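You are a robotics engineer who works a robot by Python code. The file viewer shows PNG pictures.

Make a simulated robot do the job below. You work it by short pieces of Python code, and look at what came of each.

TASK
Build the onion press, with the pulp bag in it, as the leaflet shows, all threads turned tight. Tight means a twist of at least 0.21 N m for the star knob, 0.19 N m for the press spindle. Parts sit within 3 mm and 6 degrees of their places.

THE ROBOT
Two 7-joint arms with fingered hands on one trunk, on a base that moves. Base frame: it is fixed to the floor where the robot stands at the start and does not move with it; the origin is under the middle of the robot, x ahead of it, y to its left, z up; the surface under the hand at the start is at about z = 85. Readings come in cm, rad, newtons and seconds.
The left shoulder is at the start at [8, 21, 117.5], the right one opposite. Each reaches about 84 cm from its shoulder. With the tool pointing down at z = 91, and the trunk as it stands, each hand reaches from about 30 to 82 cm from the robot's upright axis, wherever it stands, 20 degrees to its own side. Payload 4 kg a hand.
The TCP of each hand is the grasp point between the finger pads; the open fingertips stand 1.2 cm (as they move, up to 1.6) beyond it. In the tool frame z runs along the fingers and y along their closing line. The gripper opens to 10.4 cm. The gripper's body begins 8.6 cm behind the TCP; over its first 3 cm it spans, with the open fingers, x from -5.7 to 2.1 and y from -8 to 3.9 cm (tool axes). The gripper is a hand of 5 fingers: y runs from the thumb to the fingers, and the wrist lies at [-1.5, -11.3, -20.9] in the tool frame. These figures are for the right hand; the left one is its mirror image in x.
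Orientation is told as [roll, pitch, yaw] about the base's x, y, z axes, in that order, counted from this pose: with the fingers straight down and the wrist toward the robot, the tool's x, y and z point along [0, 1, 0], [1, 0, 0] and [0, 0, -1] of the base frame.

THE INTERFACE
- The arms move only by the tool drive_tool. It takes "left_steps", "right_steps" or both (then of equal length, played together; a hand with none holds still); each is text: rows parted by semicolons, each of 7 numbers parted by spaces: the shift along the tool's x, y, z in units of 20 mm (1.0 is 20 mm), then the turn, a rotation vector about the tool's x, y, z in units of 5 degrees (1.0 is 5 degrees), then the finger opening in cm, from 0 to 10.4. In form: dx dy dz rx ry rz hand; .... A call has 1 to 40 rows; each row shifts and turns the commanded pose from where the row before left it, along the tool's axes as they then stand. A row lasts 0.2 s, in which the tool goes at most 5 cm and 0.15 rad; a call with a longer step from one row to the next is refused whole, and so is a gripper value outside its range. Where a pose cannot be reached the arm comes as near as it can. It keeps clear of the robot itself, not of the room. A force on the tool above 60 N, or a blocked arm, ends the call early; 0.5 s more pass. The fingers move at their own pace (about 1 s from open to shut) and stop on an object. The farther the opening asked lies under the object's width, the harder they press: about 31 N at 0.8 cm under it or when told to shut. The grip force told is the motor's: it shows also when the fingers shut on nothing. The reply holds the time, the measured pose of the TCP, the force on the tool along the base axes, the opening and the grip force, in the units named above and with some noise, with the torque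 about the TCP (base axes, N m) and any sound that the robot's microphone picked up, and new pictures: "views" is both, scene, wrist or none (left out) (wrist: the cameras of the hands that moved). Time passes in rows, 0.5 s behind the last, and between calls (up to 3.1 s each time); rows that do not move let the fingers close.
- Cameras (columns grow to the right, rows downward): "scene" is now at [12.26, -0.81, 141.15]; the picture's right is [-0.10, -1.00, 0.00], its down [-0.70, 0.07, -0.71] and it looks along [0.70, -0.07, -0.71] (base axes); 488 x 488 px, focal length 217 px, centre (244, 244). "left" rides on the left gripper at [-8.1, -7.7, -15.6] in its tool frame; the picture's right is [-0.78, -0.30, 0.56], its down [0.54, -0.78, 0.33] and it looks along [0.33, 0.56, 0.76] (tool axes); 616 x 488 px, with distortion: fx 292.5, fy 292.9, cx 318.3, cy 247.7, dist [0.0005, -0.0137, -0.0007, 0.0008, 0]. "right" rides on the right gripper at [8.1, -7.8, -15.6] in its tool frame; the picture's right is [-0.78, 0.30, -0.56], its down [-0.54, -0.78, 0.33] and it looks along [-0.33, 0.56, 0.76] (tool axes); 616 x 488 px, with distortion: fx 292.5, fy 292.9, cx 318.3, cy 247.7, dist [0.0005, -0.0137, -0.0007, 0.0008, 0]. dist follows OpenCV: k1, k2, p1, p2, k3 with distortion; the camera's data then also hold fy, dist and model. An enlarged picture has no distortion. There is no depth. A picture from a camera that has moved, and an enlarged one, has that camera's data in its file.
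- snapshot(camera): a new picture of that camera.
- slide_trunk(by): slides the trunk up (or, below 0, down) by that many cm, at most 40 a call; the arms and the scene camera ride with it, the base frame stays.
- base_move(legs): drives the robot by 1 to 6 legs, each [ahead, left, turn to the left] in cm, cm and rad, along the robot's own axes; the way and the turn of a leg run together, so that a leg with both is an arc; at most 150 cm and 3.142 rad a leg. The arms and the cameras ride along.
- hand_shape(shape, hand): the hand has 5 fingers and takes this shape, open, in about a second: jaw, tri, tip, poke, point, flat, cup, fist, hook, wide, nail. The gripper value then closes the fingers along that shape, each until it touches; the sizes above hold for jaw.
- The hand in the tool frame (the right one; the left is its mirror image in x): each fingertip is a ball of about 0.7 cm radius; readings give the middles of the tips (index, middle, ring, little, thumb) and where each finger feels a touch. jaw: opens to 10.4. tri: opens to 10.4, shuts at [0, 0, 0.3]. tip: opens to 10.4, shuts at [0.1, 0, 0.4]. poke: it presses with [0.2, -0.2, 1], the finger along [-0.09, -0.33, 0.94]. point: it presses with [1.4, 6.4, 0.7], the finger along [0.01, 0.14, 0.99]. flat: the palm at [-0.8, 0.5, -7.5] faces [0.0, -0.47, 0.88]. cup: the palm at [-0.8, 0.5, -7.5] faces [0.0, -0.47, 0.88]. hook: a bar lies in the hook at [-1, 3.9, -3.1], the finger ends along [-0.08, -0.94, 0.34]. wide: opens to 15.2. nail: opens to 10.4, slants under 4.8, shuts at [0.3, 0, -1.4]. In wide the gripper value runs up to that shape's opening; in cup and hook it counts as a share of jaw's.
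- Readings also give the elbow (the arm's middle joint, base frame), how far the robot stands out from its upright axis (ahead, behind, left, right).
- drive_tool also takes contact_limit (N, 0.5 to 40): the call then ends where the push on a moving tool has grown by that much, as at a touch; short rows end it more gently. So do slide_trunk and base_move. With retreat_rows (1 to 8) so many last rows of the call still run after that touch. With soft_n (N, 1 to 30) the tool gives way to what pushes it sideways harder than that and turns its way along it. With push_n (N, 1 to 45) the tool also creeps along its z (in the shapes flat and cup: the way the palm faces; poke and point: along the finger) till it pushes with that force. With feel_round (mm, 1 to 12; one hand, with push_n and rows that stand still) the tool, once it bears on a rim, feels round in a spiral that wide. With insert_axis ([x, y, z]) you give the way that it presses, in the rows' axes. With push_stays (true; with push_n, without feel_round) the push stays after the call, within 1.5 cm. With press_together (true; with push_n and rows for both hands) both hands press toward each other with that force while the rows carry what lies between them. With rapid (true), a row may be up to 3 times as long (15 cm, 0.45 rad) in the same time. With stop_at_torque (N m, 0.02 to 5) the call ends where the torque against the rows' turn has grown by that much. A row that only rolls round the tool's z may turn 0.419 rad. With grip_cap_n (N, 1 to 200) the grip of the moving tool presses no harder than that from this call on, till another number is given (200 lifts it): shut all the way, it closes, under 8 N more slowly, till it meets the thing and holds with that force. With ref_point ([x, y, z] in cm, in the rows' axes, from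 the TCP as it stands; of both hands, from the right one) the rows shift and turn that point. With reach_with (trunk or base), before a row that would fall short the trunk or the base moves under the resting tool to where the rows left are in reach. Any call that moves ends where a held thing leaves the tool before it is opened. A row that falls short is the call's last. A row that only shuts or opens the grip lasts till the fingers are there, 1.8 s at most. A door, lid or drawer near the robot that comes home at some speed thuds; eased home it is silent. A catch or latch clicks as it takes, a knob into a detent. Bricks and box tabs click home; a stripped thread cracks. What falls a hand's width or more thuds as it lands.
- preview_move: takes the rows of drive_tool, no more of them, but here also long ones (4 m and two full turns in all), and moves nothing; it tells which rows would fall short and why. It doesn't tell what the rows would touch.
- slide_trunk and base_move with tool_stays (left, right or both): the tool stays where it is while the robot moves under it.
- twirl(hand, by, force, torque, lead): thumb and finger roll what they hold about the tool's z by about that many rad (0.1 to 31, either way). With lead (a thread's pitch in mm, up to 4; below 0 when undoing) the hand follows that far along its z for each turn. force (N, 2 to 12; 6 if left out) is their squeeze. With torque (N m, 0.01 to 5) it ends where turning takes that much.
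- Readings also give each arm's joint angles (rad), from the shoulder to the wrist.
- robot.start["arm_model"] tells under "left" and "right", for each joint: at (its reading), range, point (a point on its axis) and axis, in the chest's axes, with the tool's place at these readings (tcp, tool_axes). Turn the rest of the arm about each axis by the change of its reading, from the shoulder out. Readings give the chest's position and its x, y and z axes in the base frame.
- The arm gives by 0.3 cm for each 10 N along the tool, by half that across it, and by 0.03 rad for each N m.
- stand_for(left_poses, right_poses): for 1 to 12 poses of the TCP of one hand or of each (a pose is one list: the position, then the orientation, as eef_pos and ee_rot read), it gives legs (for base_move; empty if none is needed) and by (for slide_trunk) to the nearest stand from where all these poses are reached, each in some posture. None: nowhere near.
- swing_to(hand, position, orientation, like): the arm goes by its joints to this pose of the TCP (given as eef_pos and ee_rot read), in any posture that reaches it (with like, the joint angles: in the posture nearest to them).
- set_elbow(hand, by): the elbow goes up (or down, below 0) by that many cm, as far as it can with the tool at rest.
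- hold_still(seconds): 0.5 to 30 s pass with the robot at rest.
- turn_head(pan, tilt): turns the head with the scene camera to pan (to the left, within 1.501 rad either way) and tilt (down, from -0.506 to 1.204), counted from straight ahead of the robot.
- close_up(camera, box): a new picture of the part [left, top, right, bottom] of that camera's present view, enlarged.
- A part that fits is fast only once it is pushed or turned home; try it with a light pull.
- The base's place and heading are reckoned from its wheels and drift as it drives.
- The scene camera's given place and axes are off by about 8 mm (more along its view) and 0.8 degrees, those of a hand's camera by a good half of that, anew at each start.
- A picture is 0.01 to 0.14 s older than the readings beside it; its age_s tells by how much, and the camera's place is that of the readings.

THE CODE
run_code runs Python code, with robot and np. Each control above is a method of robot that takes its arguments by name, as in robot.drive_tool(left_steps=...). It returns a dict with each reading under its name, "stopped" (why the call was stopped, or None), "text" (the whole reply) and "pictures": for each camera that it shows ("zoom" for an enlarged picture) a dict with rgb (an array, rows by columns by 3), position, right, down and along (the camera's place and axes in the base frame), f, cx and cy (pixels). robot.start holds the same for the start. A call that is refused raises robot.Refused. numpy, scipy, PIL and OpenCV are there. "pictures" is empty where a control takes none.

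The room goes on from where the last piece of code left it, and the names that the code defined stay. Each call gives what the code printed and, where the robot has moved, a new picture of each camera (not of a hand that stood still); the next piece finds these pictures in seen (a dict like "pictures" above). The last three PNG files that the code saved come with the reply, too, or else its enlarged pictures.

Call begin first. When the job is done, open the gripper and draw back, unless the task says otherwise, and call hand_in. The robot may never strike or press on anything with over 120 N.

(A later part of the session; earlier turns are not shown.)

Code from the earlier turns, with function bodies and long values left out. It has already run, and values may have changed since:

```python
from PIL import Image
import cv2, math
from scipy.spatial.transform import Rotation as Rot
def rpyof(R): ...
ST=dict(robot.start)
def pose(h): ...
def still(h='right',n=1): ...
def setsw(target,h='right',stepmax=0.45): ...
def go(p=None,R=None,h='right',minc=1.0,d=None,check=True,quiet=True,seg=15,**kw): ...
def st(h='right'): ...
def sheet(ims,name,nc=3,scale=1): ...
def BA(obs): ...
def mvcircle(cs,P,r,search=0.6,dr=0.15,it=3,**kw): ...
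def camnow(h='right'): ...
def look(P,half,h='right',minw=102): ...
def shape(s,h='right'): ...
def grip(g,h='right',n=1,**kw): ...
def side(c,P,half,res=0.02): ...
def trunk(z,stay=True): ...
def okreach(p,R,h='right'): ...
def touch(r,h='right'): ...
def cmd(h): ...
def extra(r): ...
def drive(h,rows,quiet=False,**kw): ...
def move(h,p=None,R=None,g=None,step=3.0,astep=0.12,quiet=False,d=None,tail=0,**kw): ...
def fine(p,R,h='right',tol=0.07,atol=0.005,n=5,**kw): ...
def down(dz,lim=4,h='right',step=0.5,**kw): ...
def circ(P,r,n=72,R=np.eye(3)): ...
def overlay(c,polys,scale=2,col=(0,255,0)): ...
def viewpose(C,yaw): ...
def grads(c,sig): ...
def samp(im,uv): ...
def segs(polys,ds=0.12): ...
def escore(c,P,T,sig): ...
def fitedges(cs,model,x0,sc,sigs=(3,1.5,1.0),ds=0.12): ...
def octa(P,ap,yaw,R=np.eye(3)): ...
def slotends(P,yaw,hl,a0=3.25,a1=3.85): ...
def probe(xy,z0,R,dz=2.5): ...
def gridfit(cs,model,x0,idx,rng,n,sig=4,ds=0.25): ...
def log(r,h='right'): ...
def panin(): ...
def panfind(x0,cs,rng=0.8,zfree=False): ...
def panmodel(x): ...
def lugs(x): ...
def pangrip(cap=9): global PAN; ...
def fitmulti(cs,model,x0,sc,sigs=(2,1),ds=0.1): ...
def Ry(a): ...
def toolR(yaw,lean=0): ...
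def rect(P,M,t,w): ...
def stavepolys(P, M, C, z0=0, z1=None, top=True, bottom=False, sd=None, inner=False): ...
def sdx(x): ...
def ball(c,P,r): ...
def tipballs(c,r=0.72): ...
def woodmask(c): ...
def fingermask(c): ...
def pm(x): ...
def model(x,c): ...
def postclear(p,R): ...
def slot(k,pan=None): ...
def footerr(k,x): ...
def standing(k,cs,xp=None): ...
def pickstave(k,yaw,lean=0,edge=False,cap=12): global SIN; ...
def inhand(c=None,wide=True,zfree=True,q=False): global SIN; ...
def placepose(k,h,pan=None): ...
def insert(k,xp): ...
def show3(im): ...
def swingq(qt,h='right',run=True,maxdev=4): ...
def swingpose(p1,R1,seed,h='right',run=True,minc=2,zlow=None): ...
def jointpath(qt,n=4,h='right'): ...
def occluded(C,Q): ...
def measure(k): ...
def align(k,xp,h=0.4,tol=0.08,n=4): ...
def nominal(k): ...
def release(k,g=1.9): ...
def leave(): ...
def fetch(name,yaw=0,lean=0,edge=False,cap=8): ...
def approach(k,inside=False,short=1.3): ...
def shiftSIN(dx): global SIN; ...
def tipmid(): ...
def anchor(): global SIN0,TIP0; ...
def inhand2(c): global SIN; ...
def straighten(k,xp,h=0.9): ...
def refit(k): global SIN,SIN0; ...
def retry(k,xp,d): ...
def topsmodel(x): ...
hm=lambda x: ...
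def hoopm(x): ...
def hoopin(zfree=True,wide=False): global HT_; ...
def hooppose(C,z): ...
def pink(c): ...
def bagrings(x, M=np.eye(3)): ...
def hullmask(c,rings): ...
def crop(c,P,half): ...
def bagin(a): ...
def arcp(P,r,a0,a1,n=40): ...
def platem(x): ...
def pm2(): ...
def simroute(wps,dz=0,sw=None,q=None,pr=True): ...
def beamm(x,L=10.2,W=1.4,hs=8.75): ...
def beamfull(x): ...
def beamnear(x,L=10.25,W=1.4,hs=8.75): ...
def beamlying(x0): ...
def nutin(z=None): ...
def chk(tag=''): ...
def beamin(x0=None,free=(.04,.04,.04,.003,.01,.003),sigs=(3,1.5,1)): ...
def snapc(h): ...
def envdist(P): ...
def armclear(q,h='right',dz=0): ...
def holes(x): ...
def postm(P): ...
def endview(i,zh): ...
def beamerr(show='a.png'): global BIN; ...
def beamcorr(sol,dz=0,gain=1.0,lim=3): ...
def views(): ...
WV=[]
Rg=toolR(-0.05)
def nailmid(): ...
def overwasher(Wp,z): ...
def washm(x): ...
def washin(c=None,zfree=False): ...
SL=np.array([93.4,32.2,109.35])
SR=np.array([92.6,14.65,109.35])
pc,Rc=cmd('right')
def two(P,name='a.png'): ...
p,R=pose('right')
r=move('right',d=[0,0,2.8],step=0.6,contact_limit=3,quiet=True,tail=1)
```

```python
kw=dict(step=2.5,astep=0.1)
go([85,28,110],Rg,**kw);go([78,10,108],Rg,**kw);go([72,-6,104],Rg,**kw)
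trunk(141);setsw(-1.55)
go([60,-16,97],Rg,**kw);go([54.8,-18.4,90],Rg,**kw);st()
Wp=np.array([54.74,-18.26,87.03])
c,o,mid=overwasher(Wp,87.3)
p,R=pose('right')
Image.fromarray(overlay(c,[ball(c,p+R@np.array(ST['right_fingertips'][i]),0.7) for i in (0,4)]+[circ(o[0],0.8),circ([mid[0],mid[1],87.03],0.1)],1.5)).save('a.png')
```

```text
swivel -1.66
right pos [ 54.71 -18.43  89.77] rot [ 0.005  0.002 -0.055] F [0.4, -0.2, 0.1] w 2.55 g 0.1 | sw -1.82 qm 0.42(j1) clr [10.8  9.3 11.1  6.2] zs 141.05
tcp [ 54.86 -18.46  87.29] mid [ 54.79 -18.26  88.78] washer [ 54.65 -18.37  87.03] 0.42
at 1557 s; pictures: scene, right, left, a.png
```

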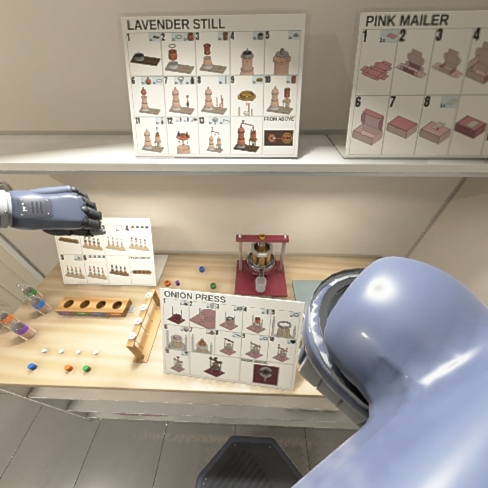

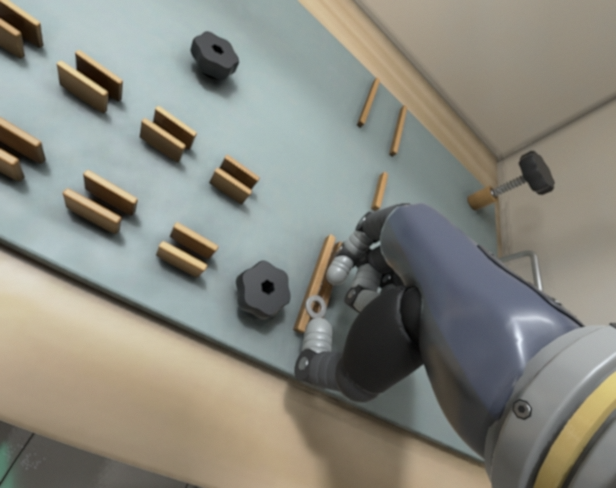

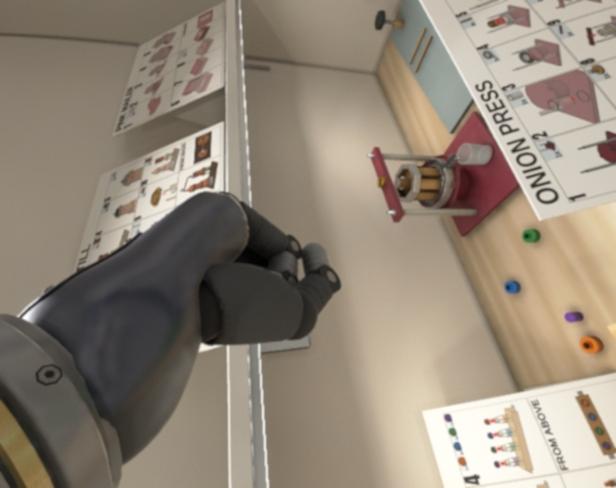

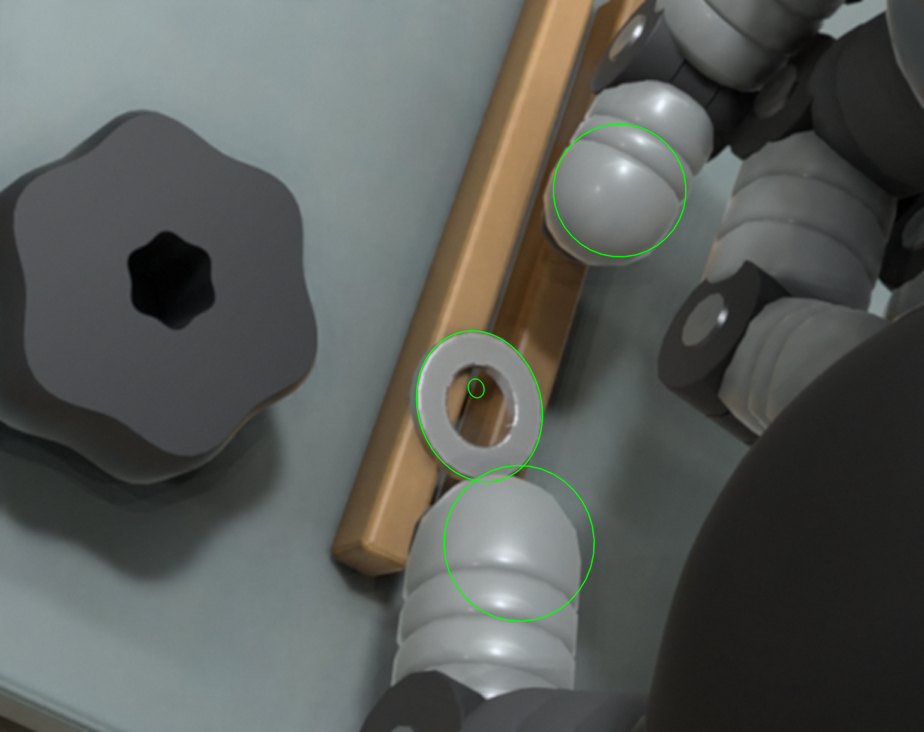

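```python
r=move('right',[54.8,-18.56,86.1],Rg,step=0.2,contact_limit=2,quiet=True);log(r)
r=drive('right',[[0,0,0,0,0,0,2.6]]*3,quiet=True,push_n=3);log(r)
c1=look(Wp,3)
r=drive('right',[[0,0,0,0,0,0,0]]*5,quiet=True,push_n=3,grip_cap_n=5);log(r)
c2=look(Wp,3)
r=move('right',d=[0,0,1.6],step=0.8,quiet=True,tail=1);log(r)
c3=look(Wp+[0,0,1.5],3)
sheet([c['rgb'] for c in (c1,c2,c3)],'a.png',3)
```

```text
>> stopped in row 7 (right hand): the force on the tool changed by as much as was asked; the commanded pose now lies on the row's line, as far along as the tool got
 z [54.95, -18.45, 86.22] F [0.6, 0.9, 0.0] T [0.02, 0.03, 0.0] w 2.59 g 0.0 [[0.2, 1.94, -1.41], [-0.82, -0.35, -4.75], [-2.5, -0.76, -5.57], [-3.63, -0.84, -6.19], [0.19, -2.08, -1.58]] [] stopped in row 7 (right hand): the force on the tool changed by as much as was asked; the commanded pose now lies on the row's line, as far along as the tool got
 z [54.92, -18.46, 86.18] F [0.4, 0.6, 3.3] T [0.03, -0.03, 0.01] w 2.6 g 0.1 [[0.35, 1.94, -1.44], [-0.82, -0.35, -4.75], [-2.5, -0.76, -5.57], [-3.63, -0.84, -6.19], [0.19, -2.08, -1.58]] ['[[0.63, 1.62, -0.74], -, -, -, [0.3, -2.0, -0.7]]'] 
 z [54.89, -18.44, 86.26] F [0.2, -1.1, 4.5] T [0.0, -0.03, -0.04] w 1.05 g 5.1 [[0.36, 1.13, -1.45], [-0.85, -0.42, -5.14], [-2.47, -0.72, -5.94], [-3.64, -0.82, -6.56], [0.26, -1.47, -1.51]] ['[[0.42, 0.92, -0.79], -, -, -, [0.14, -0.92, -0.82]]'] 
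 z [54.81, -18.48, 87.81] F [0.2, 0.1, -0.4] T [0.0, -0.01, -0.01] w 0.97 g 2.5 [[0.26, 1.13, -1.31], [-0.8, -0.28, -5.31], [-2.57, -0.56, -6.18], [-3.58, -0.73, -6.74], [0.34, -1.38, -1.51]] ['[[0.22, 0.76, -0.72], -, -, -, [0.28, -0.82, -0.68]]']
at 1562 s; pictures: scene, right, a.png
```

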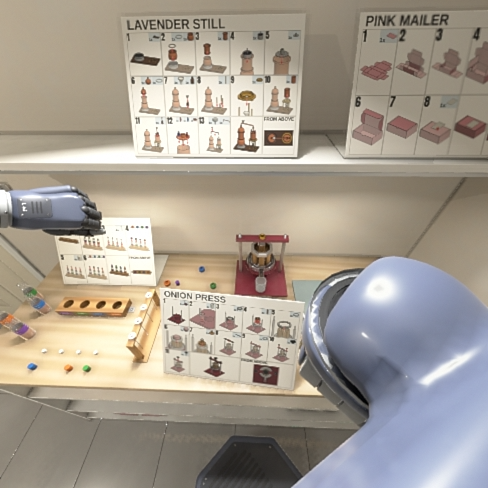

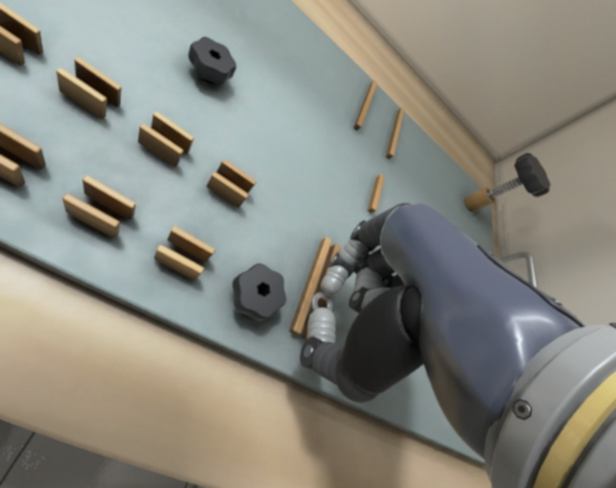

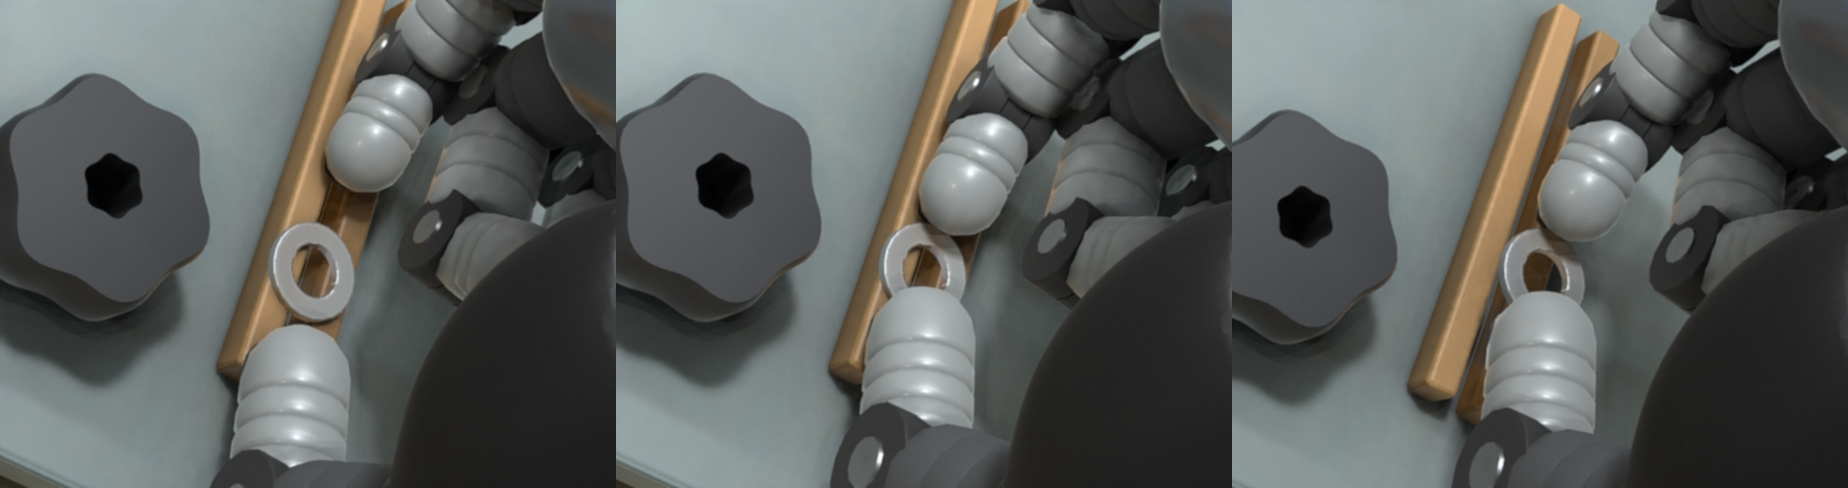

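```python
kw=dict(step=2.0,astep=0.08)
go([60,-17,98],Rg,**kw);go([72,-6,104],Rg,**kw)
trunk(136);setsw(-1.65)
go([78,8,108],Rg,**kw);go([86,14.4,110],Rg,**kw)
pt=np.array([92.67,14.37,109.4])
go(pt+[0,0,0.5],Rg,step=1.2,contact_limit=4);fine(pt,Rg,n=2);r=still();log(r);st()
c,L=two(SR+[0,0,0.3])
```

```text
swivel -1.73
 z [92.83, 14.38, 109.55] F [0.2, -0.4, 0.0] T [-0.02, 0.03, 0.0] w 0.96 g 3.1 [[0.24, 1.07, -1.38], [-0.8, -0.28, -5.31], [-2.57, -0.56, -6.18], [-3.58, -0.73, -6.74], [0.34, -1.38, -1.51]] ['[[0.24, 0.79, -0.66], -, -, -, [0.16, -0.92, -0.78]]'] 
right pos [ 92.83  14.38 109.55] rot [-0.002  0.006 -0.05 ] F [0.2, -0.4, 0.0] w 0.96 g 3.1 | sw -1.67 qm 0.76(j2) clr [15.1 13.6  3.5  3.3] zs 136.33
at 1578 s; pictures: scene, right, left, a.png
```

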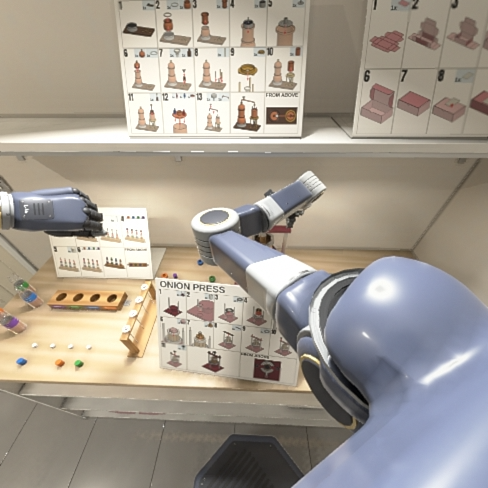

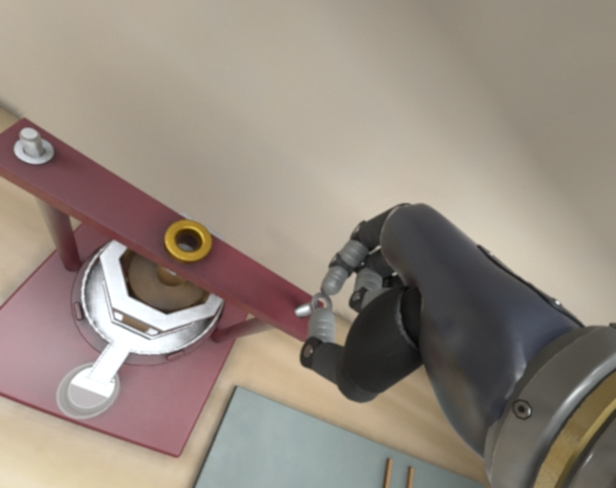

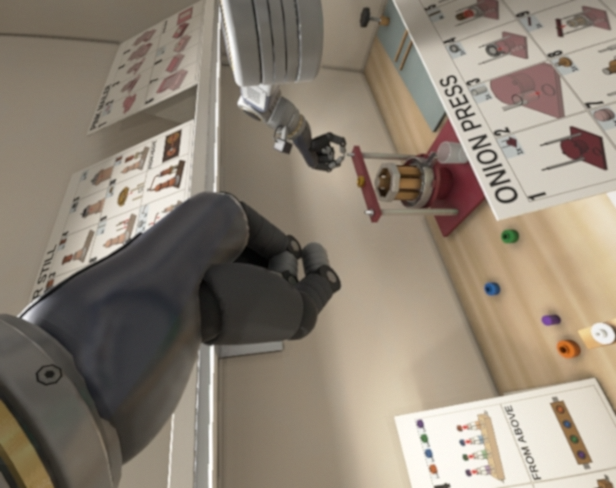

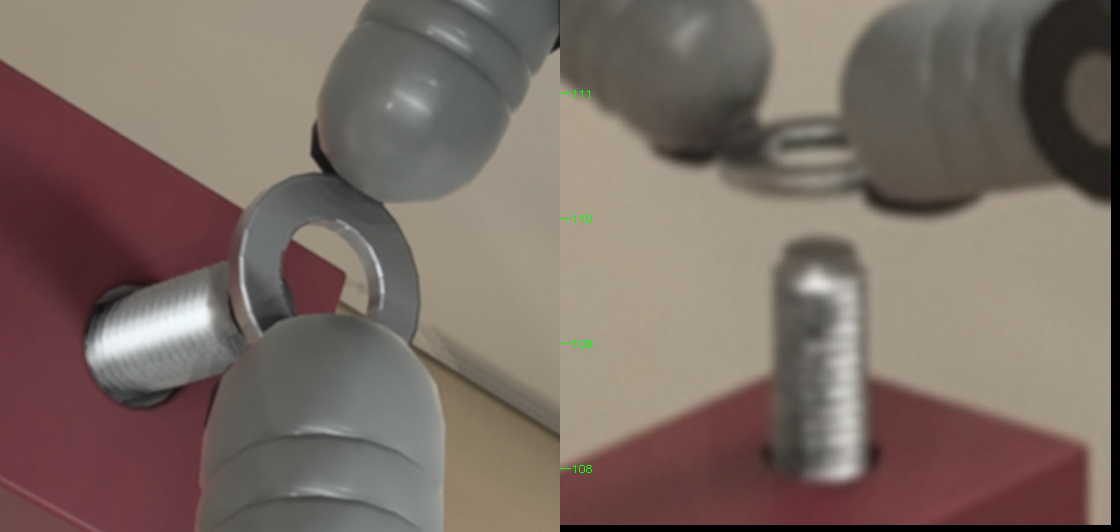

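```python
p,R=pose('right')
r=move('right',p+[-0.05,0.04,-0.45],Rg,step=0.15,contact_limit=2,quiet=True,tail=2);log(r)
c,L=two(SR+[0,0,0.3])
```

```text
z [92.65, 14.27, 109.03] F [-0.3, -0.2, -0.7] T [-0.02, 0.03, -0.02] w 0.96 g 3.3 [[0.24, 1.07, -1.38], [-0.8, -0.28, -5.31], [-2.57, -0.56, -6.18], [-3.58, -0.73, -6.74], [0.34, -1.38, -1.51]] ['[[0.23, 0.74, -0.63], -, -, -, [0.24, -0.88, -0.82]]']
at 1579 s; pictures: scene, right, a.png
```

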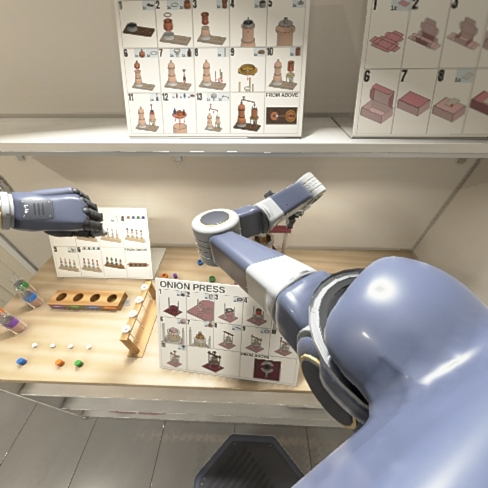

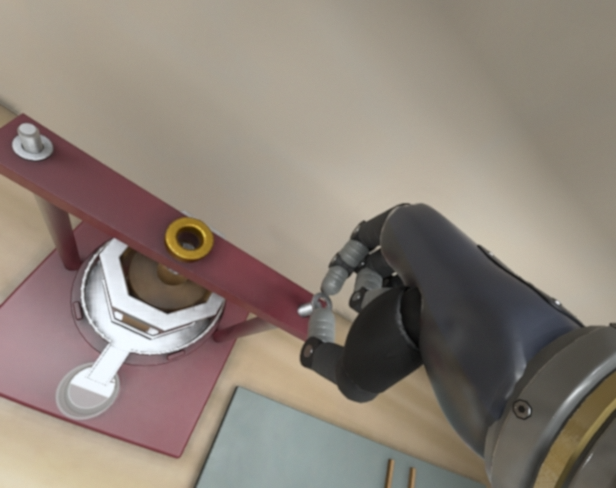

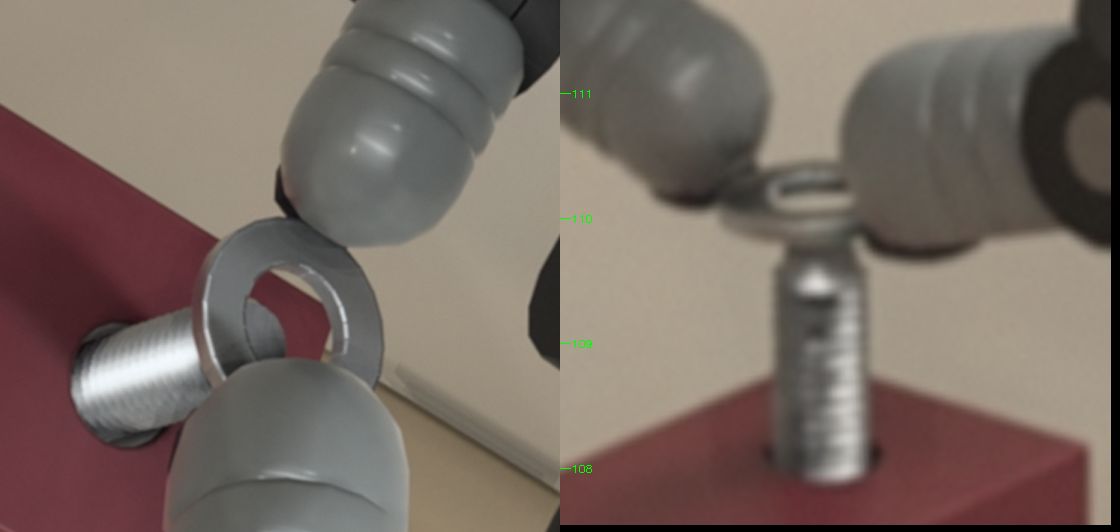

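```python
r=move('right',d=[-0.03,0.04,-0.8],step=0.15,contact_limit=2,quiet=True,tail=1);log(r)
c,L=two(SR+[0,0,-0.2])
```

```text
z [92.6, 14.39, 108.41] F [-1.7, 0.4, -0.7] T [-0.03, 0.02, -0.02] w 0.96 g 3.2 [[0.24, 1.07, -1.38], [-0.8, -0.28, -5.31], [-2.57, -0.56, -6.18], [-3.58, -0.73, -6.74], [0.34, -1.38, -1.51]] ['[[0.22, 0.68, -0.64], -, -, -, [0.19, -0.9, -0.8]]']
at 1581 s; pictures: scene, right, a.png
```

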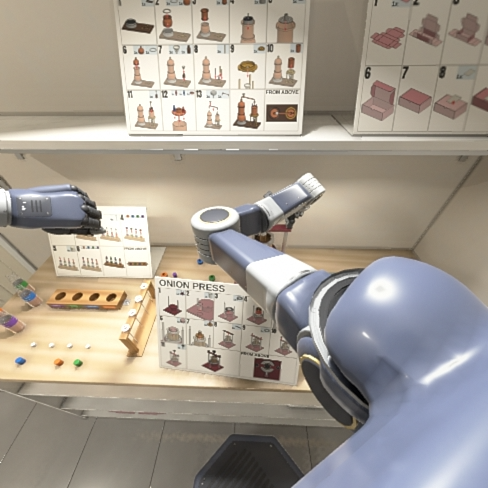

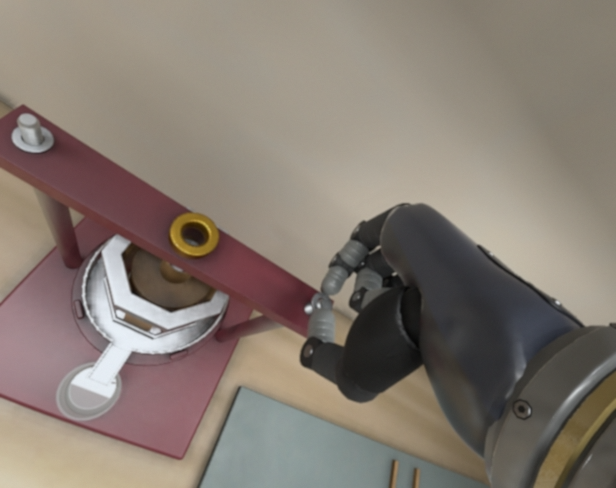

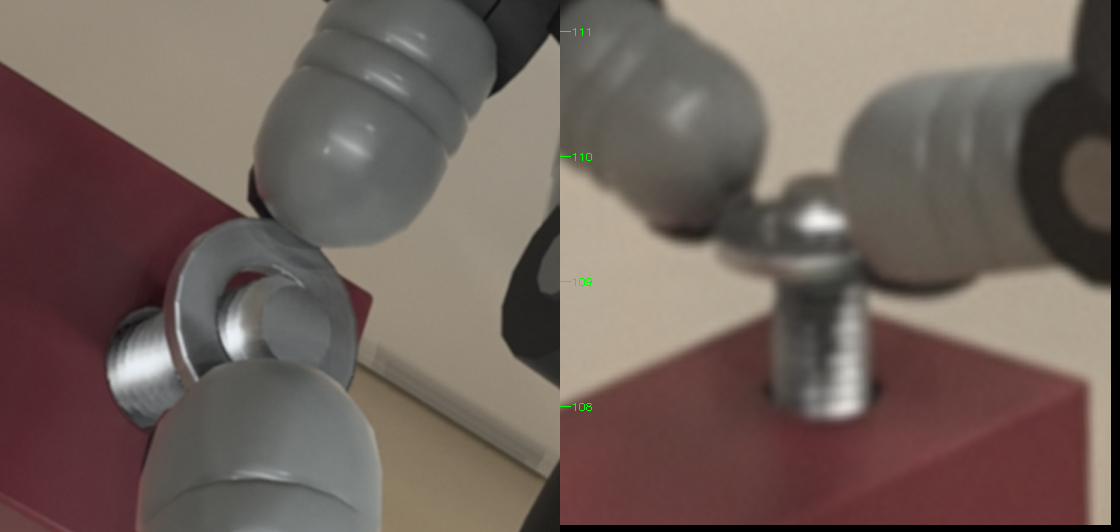

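```python
r=move('right',d=[-0.06,0,-1.4],step=0.15,contact_limit=2.5,quiet=True);log(r)
r=move('right',d=[0,0,0.15],quiet=True)
r=grip(2.6,n=2,quiet=True);log(r)
r=move('right',d=[0,0,2.8],step=0.6,contact_limit=3,quiet=True,tail=1);log(r)
c,L=two(SR+[0,0,-0.7])
kw=dict(step=2.5,astep=0.1)
go([85,14,110],Rg,**kw);go([78,6,106],Rg,**kw)
trunk(140)
KV=[]
for p_,y_ in (([72,-6,95],-0.9),([72,-8,91],-0.2),([74,-6,90],0.5)):
    go(p_,toolR(y_));still();st();KV.append(look([68.38,-4.0,87.3],3))
sheet([c['rgb'] for c in KV],'b.png',3)
```

```text
>> stopped in row 10 (right hand): the force on the tool changed by as much as was asked; the commanded pose now lies on the row's line, as far along as the tool got
 z [92.63, 14.36, 107.19] F [1.1, 0.2, 1.5] T [0.01, -0.01, 0.02] w 1.01 g 2.8 [[0.24, 1.07, -1.38], [-0.8, -0.28, -5.31], [-2.57, -0.56, -6.18], [-3.58, -0.73, -6.74], [0.26, -1.56, -1.49]] ['[[0.3, 0.81, -0.74], -, -, -, [0.13, -0.94, -0.83]]'] stopped in row 10 (right hand): the force on the tool changed by as much as was asked; the commanded pose now lies on the row's line, as far along as the tool got
 z [92.6, 14.39, 107.37] F [0.0, 0.1, 0.9] T [0.0, -0.03, -0.02] w 2.57 g 0.0 [[0.2, 2.08, -1.32], [-0.82, -0.39, -4.79], [-2.57, -0.66, -5.63], [-3.57, -0.79, -6.25], [0.15, -2.09, -1.51]] [] 
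 z [92.53, 14.43, 110.36] F [-0.6, -0.4, 0.6] T [0.0, 0.02, 0.02] w 2.57 g 0.1 [[0.2, 2.08, -1.32], [-0.82, -0.39, -4.79], [-2.57, -0.66, -5.63], [-3.57, -0.79, -6.25], [0.15, -2.09, -1.51]] [] 
right pos [72.02 -6.05 94.94] rot [ 0.     0.002 -0.898] F [0.7, -1.0, 0.2] w 2.57 g 0.1 | sw -1.53 qm 0.49(j3) clr [12.3 10.8  5.4  9.2] zs 140.09
right pos [72.1  -7.94 91.04] rot [-0.002  0.    -0.2  ] F [0.2, 0.8, -0.9] w 2.57 g 0.1 | sw -1.96 qm 0.80(j3) clr [4.5 3.  2.6 7.6] zs 140.2
right pos [74.17 -6.01 90.09] rot [-0.002 -0.003  0.503] F [0.5, -0.2, 0.4] w 2.57 g 0.0 | sw -2.06 qm 0.57(j6) clr [3.9 2.4 3.6 6.5] zs 140.22
at 1599 s; pictures: scene, right, left, a.png, b.png
```

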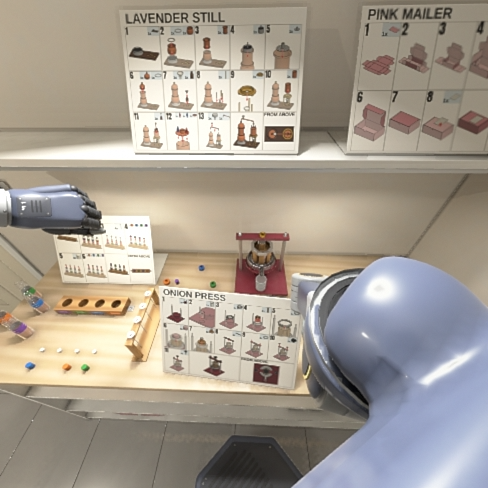

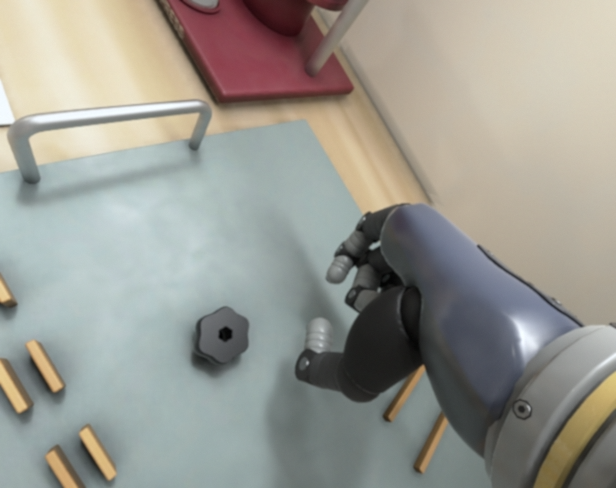

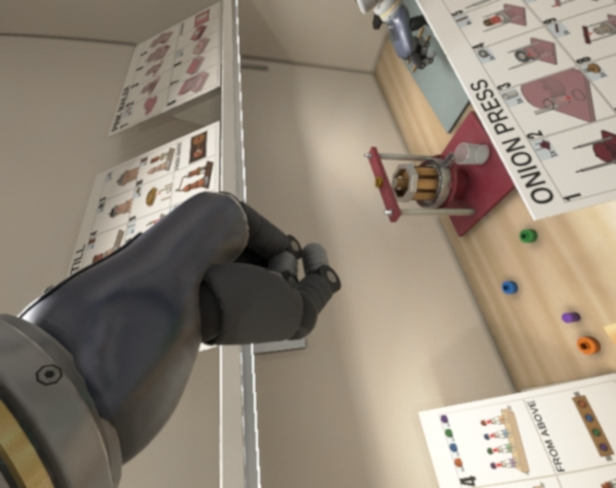

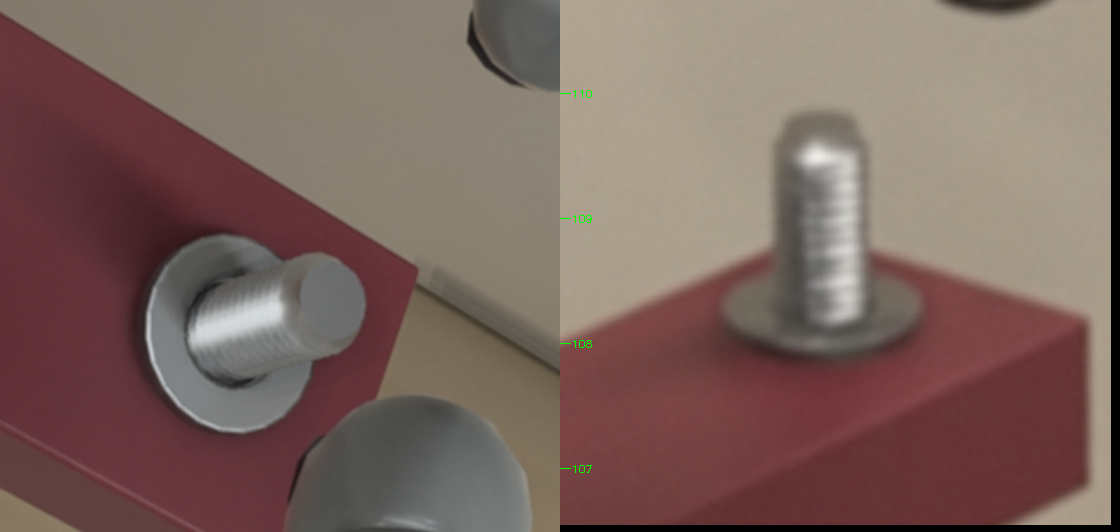

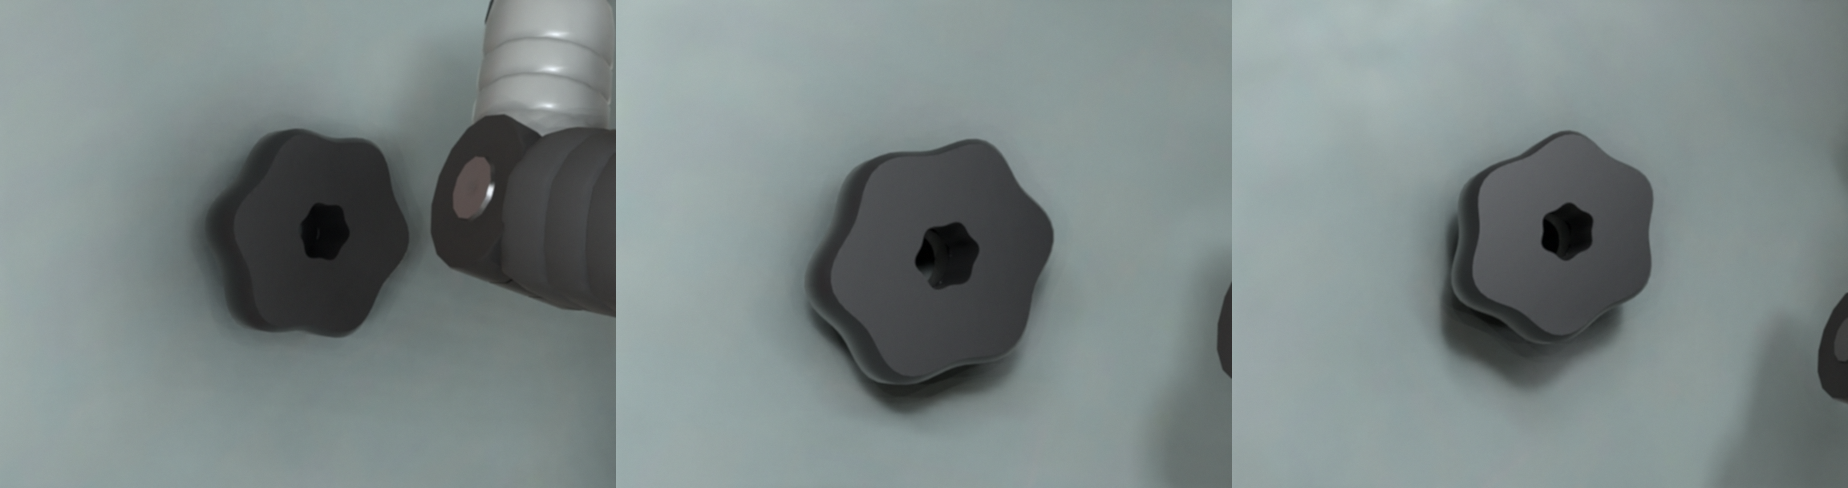

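```python
def star(P,phi,r0=1.54,a=0.09,n=6,M=np.eye(3),a0=0,a1=2*np.pi,k=96):
    th=np.linspace(a0,a1,k+1);r=r0+a*np.cos(n*(th-phi));return np.array(P)+np.stack([r*np.cos(th),r*np.sin(th),0*th],1)@M.T
def knobm(x): return [star(x[:3],x[3],x[4],x[5]),star(x[:3],x[3],0.43,0.04,k=36)]
def knobfit(cs,P,zfree=True):
    best=None
    for ph in np.arange(0,np.pi/3,np.pi/12):
        x,s=fitedges(cs,knobm,[*P,ph,1.54,0.09],[.05,.05,.05*zfree,.05,0,0],sigs=(4,2))
        if best is None or s>best[1]: best=(x,s)
    return fitedges(cs,knobm,best[0],[.02,.02,.02*zfree,.02,.02,.01],sigs=(1.5,1))
K1,s=knobfit(KV,[68.38,-4.0,88.1]);print(K1,s)
K2,s=knobfit(WV,[54.2,-14.2,88.15]);print(K2,s)
sheet([overlay(c,knobm(K1)+[star(K1[:3]-[0,0,0.9],K1[3],K1[4],K1[5]),circ(K1[:3]-[0,0,2.0],0.9)],1) for c in KV]+[overlay(c,knobm(K2),1) for c in WV],'a.png',3)
```

```text
[68.423 -3.949 88.226  0.933  1.497  0.103] 0.3394550813420966
[ 53.949 -14.197  88.068   0.517   1.532   0.102] 0.3800313806841616
at 1599 s; pictures: a.png
```

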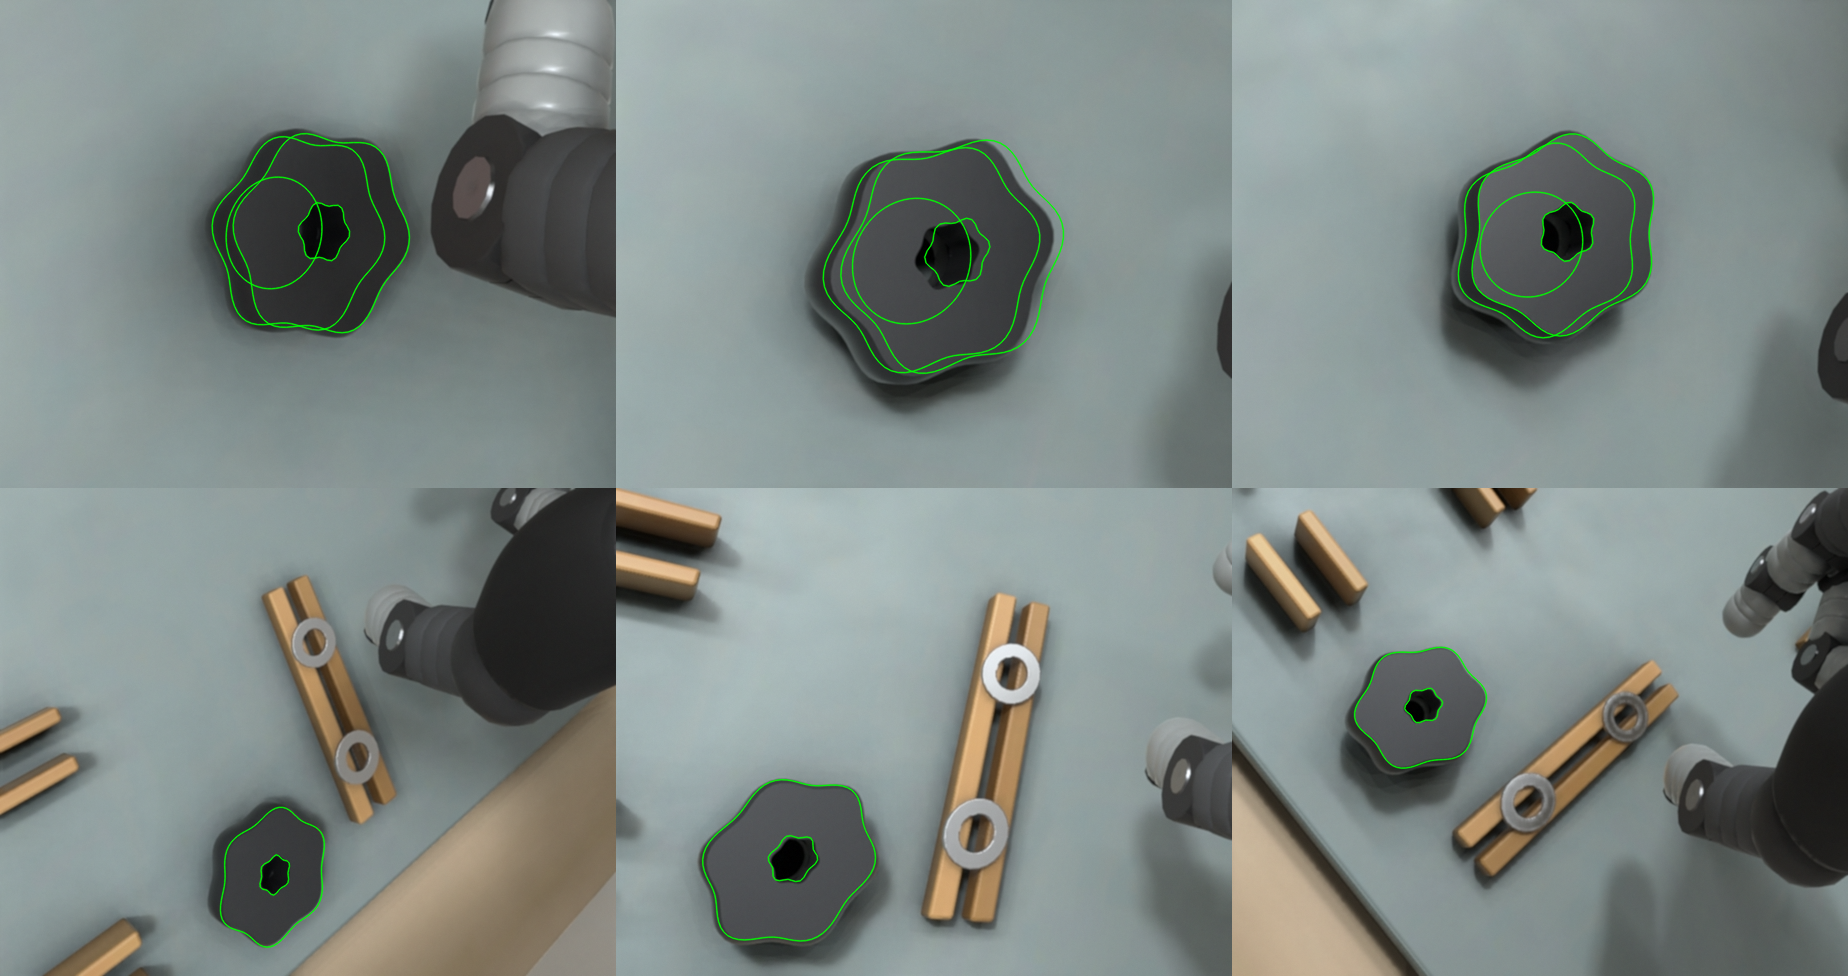

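```python
go([72,-6,94],toolR(0.2));setsw(-1.6)
shape('tri');grip(5.0,quiet=True)
def pickknob(K,yaw):
    Rk=toolR(yaw)
    go([K[0],K[1],91.5],Rk);fine([K[0],K[1],90.3],Rk,n=2);still();st()
    c=look(K[:3],3);x,s=fitedges([c],knobm,[K[0],K[1],88.12,K[3],1.53,0.1],[.05,.05,0,.03,0,0],sigs=(4,2,1));print(x,s)
    pt=np.r_[x[:2]+0.05*Rk[:2,1],87.95]
    r=move('right',pt,Rk,step=0.5,contact_limit=3,quiet=True);log(r);print(fine(pt,Rk,n=2))
    c1=look(K[:3],3)
    r=grip(0,n=4,grip_cap_n=8,quiet=True);log(r)
    r=move('right',d=[0,0,2.0],step=0.5,quiet=True,tail=1);log(r)
    return c1,x
def knobin(x0=None):
    p,R=pose('right');P=p+R@KIN[0];c=look(P,3);yw=rpyof(R)[2]
    def m(x):
        M=Rot.from_rotvec([x[4],x[5],0]).as_matrix();return [star(x[:3],x[3],1.53,0.1,M=M,a0=yw-2.3,a1=yw+2.6),star(x[:3],x[3],0.43,0.04,M=M,k=36)]
    x,s=fitedges([c],m,[*P,yw+KIN[1],0,0],[.05,.05,0,.03,0,0],sigs=(5,3,1.5))
    x2,s2=fitedges([c],m,x,[.02,.02,0.03,.02,0.02,0.02],sigs=(1.5,1))
    print('knob',np.round(x,3),round(s,2),'tool',np.round(R.T@(x[:3]-p),2),'free',np.round(x2,3),round(s2,2))
    return c,x,m
c1,x=pickknob(K1,-0.114)
KIN=(np.array([0,-0.1,-0.17]),0.0)
c,x,m=knobin()
sheet([c1['rgb'],overlay(c,m(x),1)],'a.png',2)
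```

```text
swivel -1.71
right pos [68.53 -3.88 90.26] rot [-0.004  0.002 -0.113] F [1.1, 0.4, -0.4] w 4.95 g 0.1 | sw -1.63 qm 0.47(j3) clr [8.2 6.7 4.2 5.6] zs 140.16
[68.416 -3.8   88.12   0.934  1.53   0.1  ] 0.34624543358128834
 z [68.53, -3.84, 87.95] F [0.3, -0.3, -1.0] T [0.04, -0.01, -0.03] w 4.95 g 0.0 [[0.97, 3.27, 0.41], [-0.84, 3.13, 0.45], [-2.44, -0.67, -5.54], [-3.58, -0.73, -6.11], [0.09, -3.28, 0.23]] [] 
[-0.054  0.035 -0.02 ]
 z [68.52, -3.84, 87.97] F [-0.4, 1.3, 0.4] T [0.0, 0.01, 0.02] w 2.4 g 5.4 [[0.87, 1.47, 0.21], [-0.88, 1.7, 0.39], [-2.54, -0.67, -6.1], [-3.61, -0.67, -6.71], [-0.03, -2.23, 0.26]] ['[[0.49, 0.94, 0.36], [-0.62, 1.21, 0.32], -, -, [-0.15, -1.62, 0.35]]'] 
 z [68.52, -3.83, 90.08] F [0.5, -0.1, -0.3] T [0.01, 0.01, 0.03] w 2.21 g 5.1 [[0.94, 1.42, 0.39], [-0.88, 1.7, 0.39], [-2.56, -0.45, -6.57], [-3.73, -0.61, -7.02], [-0.03, -2.23, 0.26]] ['[[0.49, 0.99, 0.42], [-0.69, 1.25, 0.26], -, -, [-0.19, -1.61, 0.33]]'] 
knob [68.234 -4.01  90.249  0.071  0.     0.   ] 0.4 tool [-0.21 -0.26 -0.17] free [68.248 -4.082 90.264  0.099  0.087  0.01 ] 0.44
at 1615 s; pictures: scene, right, a.png
```

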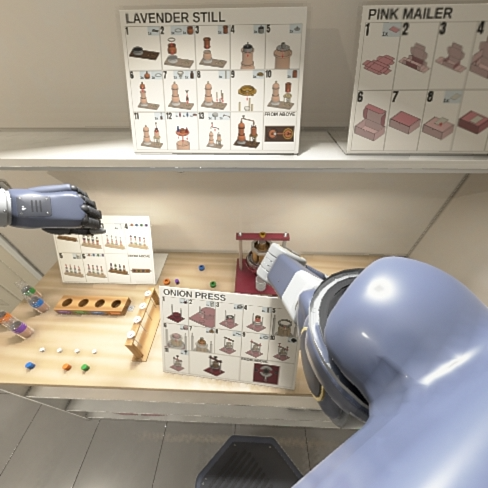

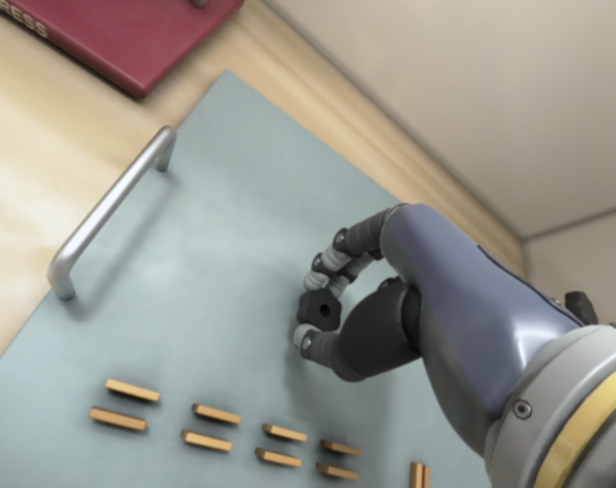

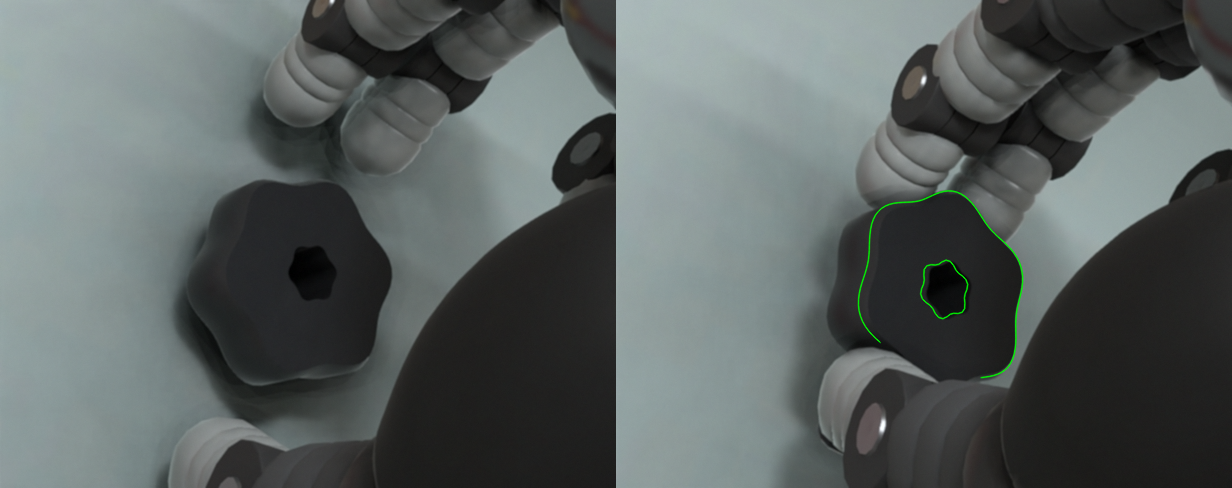

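```python
KIN=(np.array([-0.21,-0.26,-0.17]),0.185)
kw=dict(step=2.0,astep=0.08)
go([72,-4,100],Rg,**kw);go([76,4,105],Rg,**kw)
trunk(136);setsw(-1.65)
go([78,12,109],Rg,**kw);go([85,30,112],Rg,**kw)
SL=np.array([93.22,32.17,109.4]);SR=np.array([92.28,14.62,109.4])
pt=np.r_[SL[:2]-(Rg@KIN[0])[:2],112.1]
go(pt,Rg,step=1.2,contact_limit=4,minc=0.5);r=still();log(r);st()
c,x,m=knobin()
def twok(P,name='a.png',ov=None):
    c=look(P,3.0);L=look(P,3.0,'left')
    a=overlay(c,ov or [],1.5)[30:700,150:800]
    b=side(L,P,(3.0,2.7),0.008)
    sheet([a,b],name,2);return c,L
c,L=twok(SL+[0,0,1.0],ov=m(x)+[circ([SL[0],SL[1],107.93],0.8)])
```

```text
swivel -1.6
 z [93.55, 32.43, 112.12] F [-0.4, -0.2, 0.2] T [-0.02, -0.02, -0.03] w 2.08 g 5.6 [[0.78, 1.49, 0.34], [-0.8, 1.68, 0.41], [-2.56, -0.45, -6.57], [-3.73, -0.61, -7.02], [-0.01, -2.1, 0.39]] ['[[0.47, 1.01, 0.4], [-0.69, 1.3, 0.35], -, -, [-0.26, -1.57, 0.32]]'] 
right pos [ 93.55  32.43 112.12] rot [-0.001 -0.001 -0.049] F [-0.4, -0.2, 0.2] w 2.08 g 5.6 | sw -1.56 qm 0.64(j2) clr [20.9 19.4  1.1  0.9] zs 136.52
knob [ 93.135  32.103 112.29    0.141   0.      0.   ] 0.43 tool [-0.35 -0.4  -0.17] free [ 93.067  32.166 112.462   0.161   0.068   0.027] 0.46
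at 1631 s; pictures: scene, right, left, a.png
```

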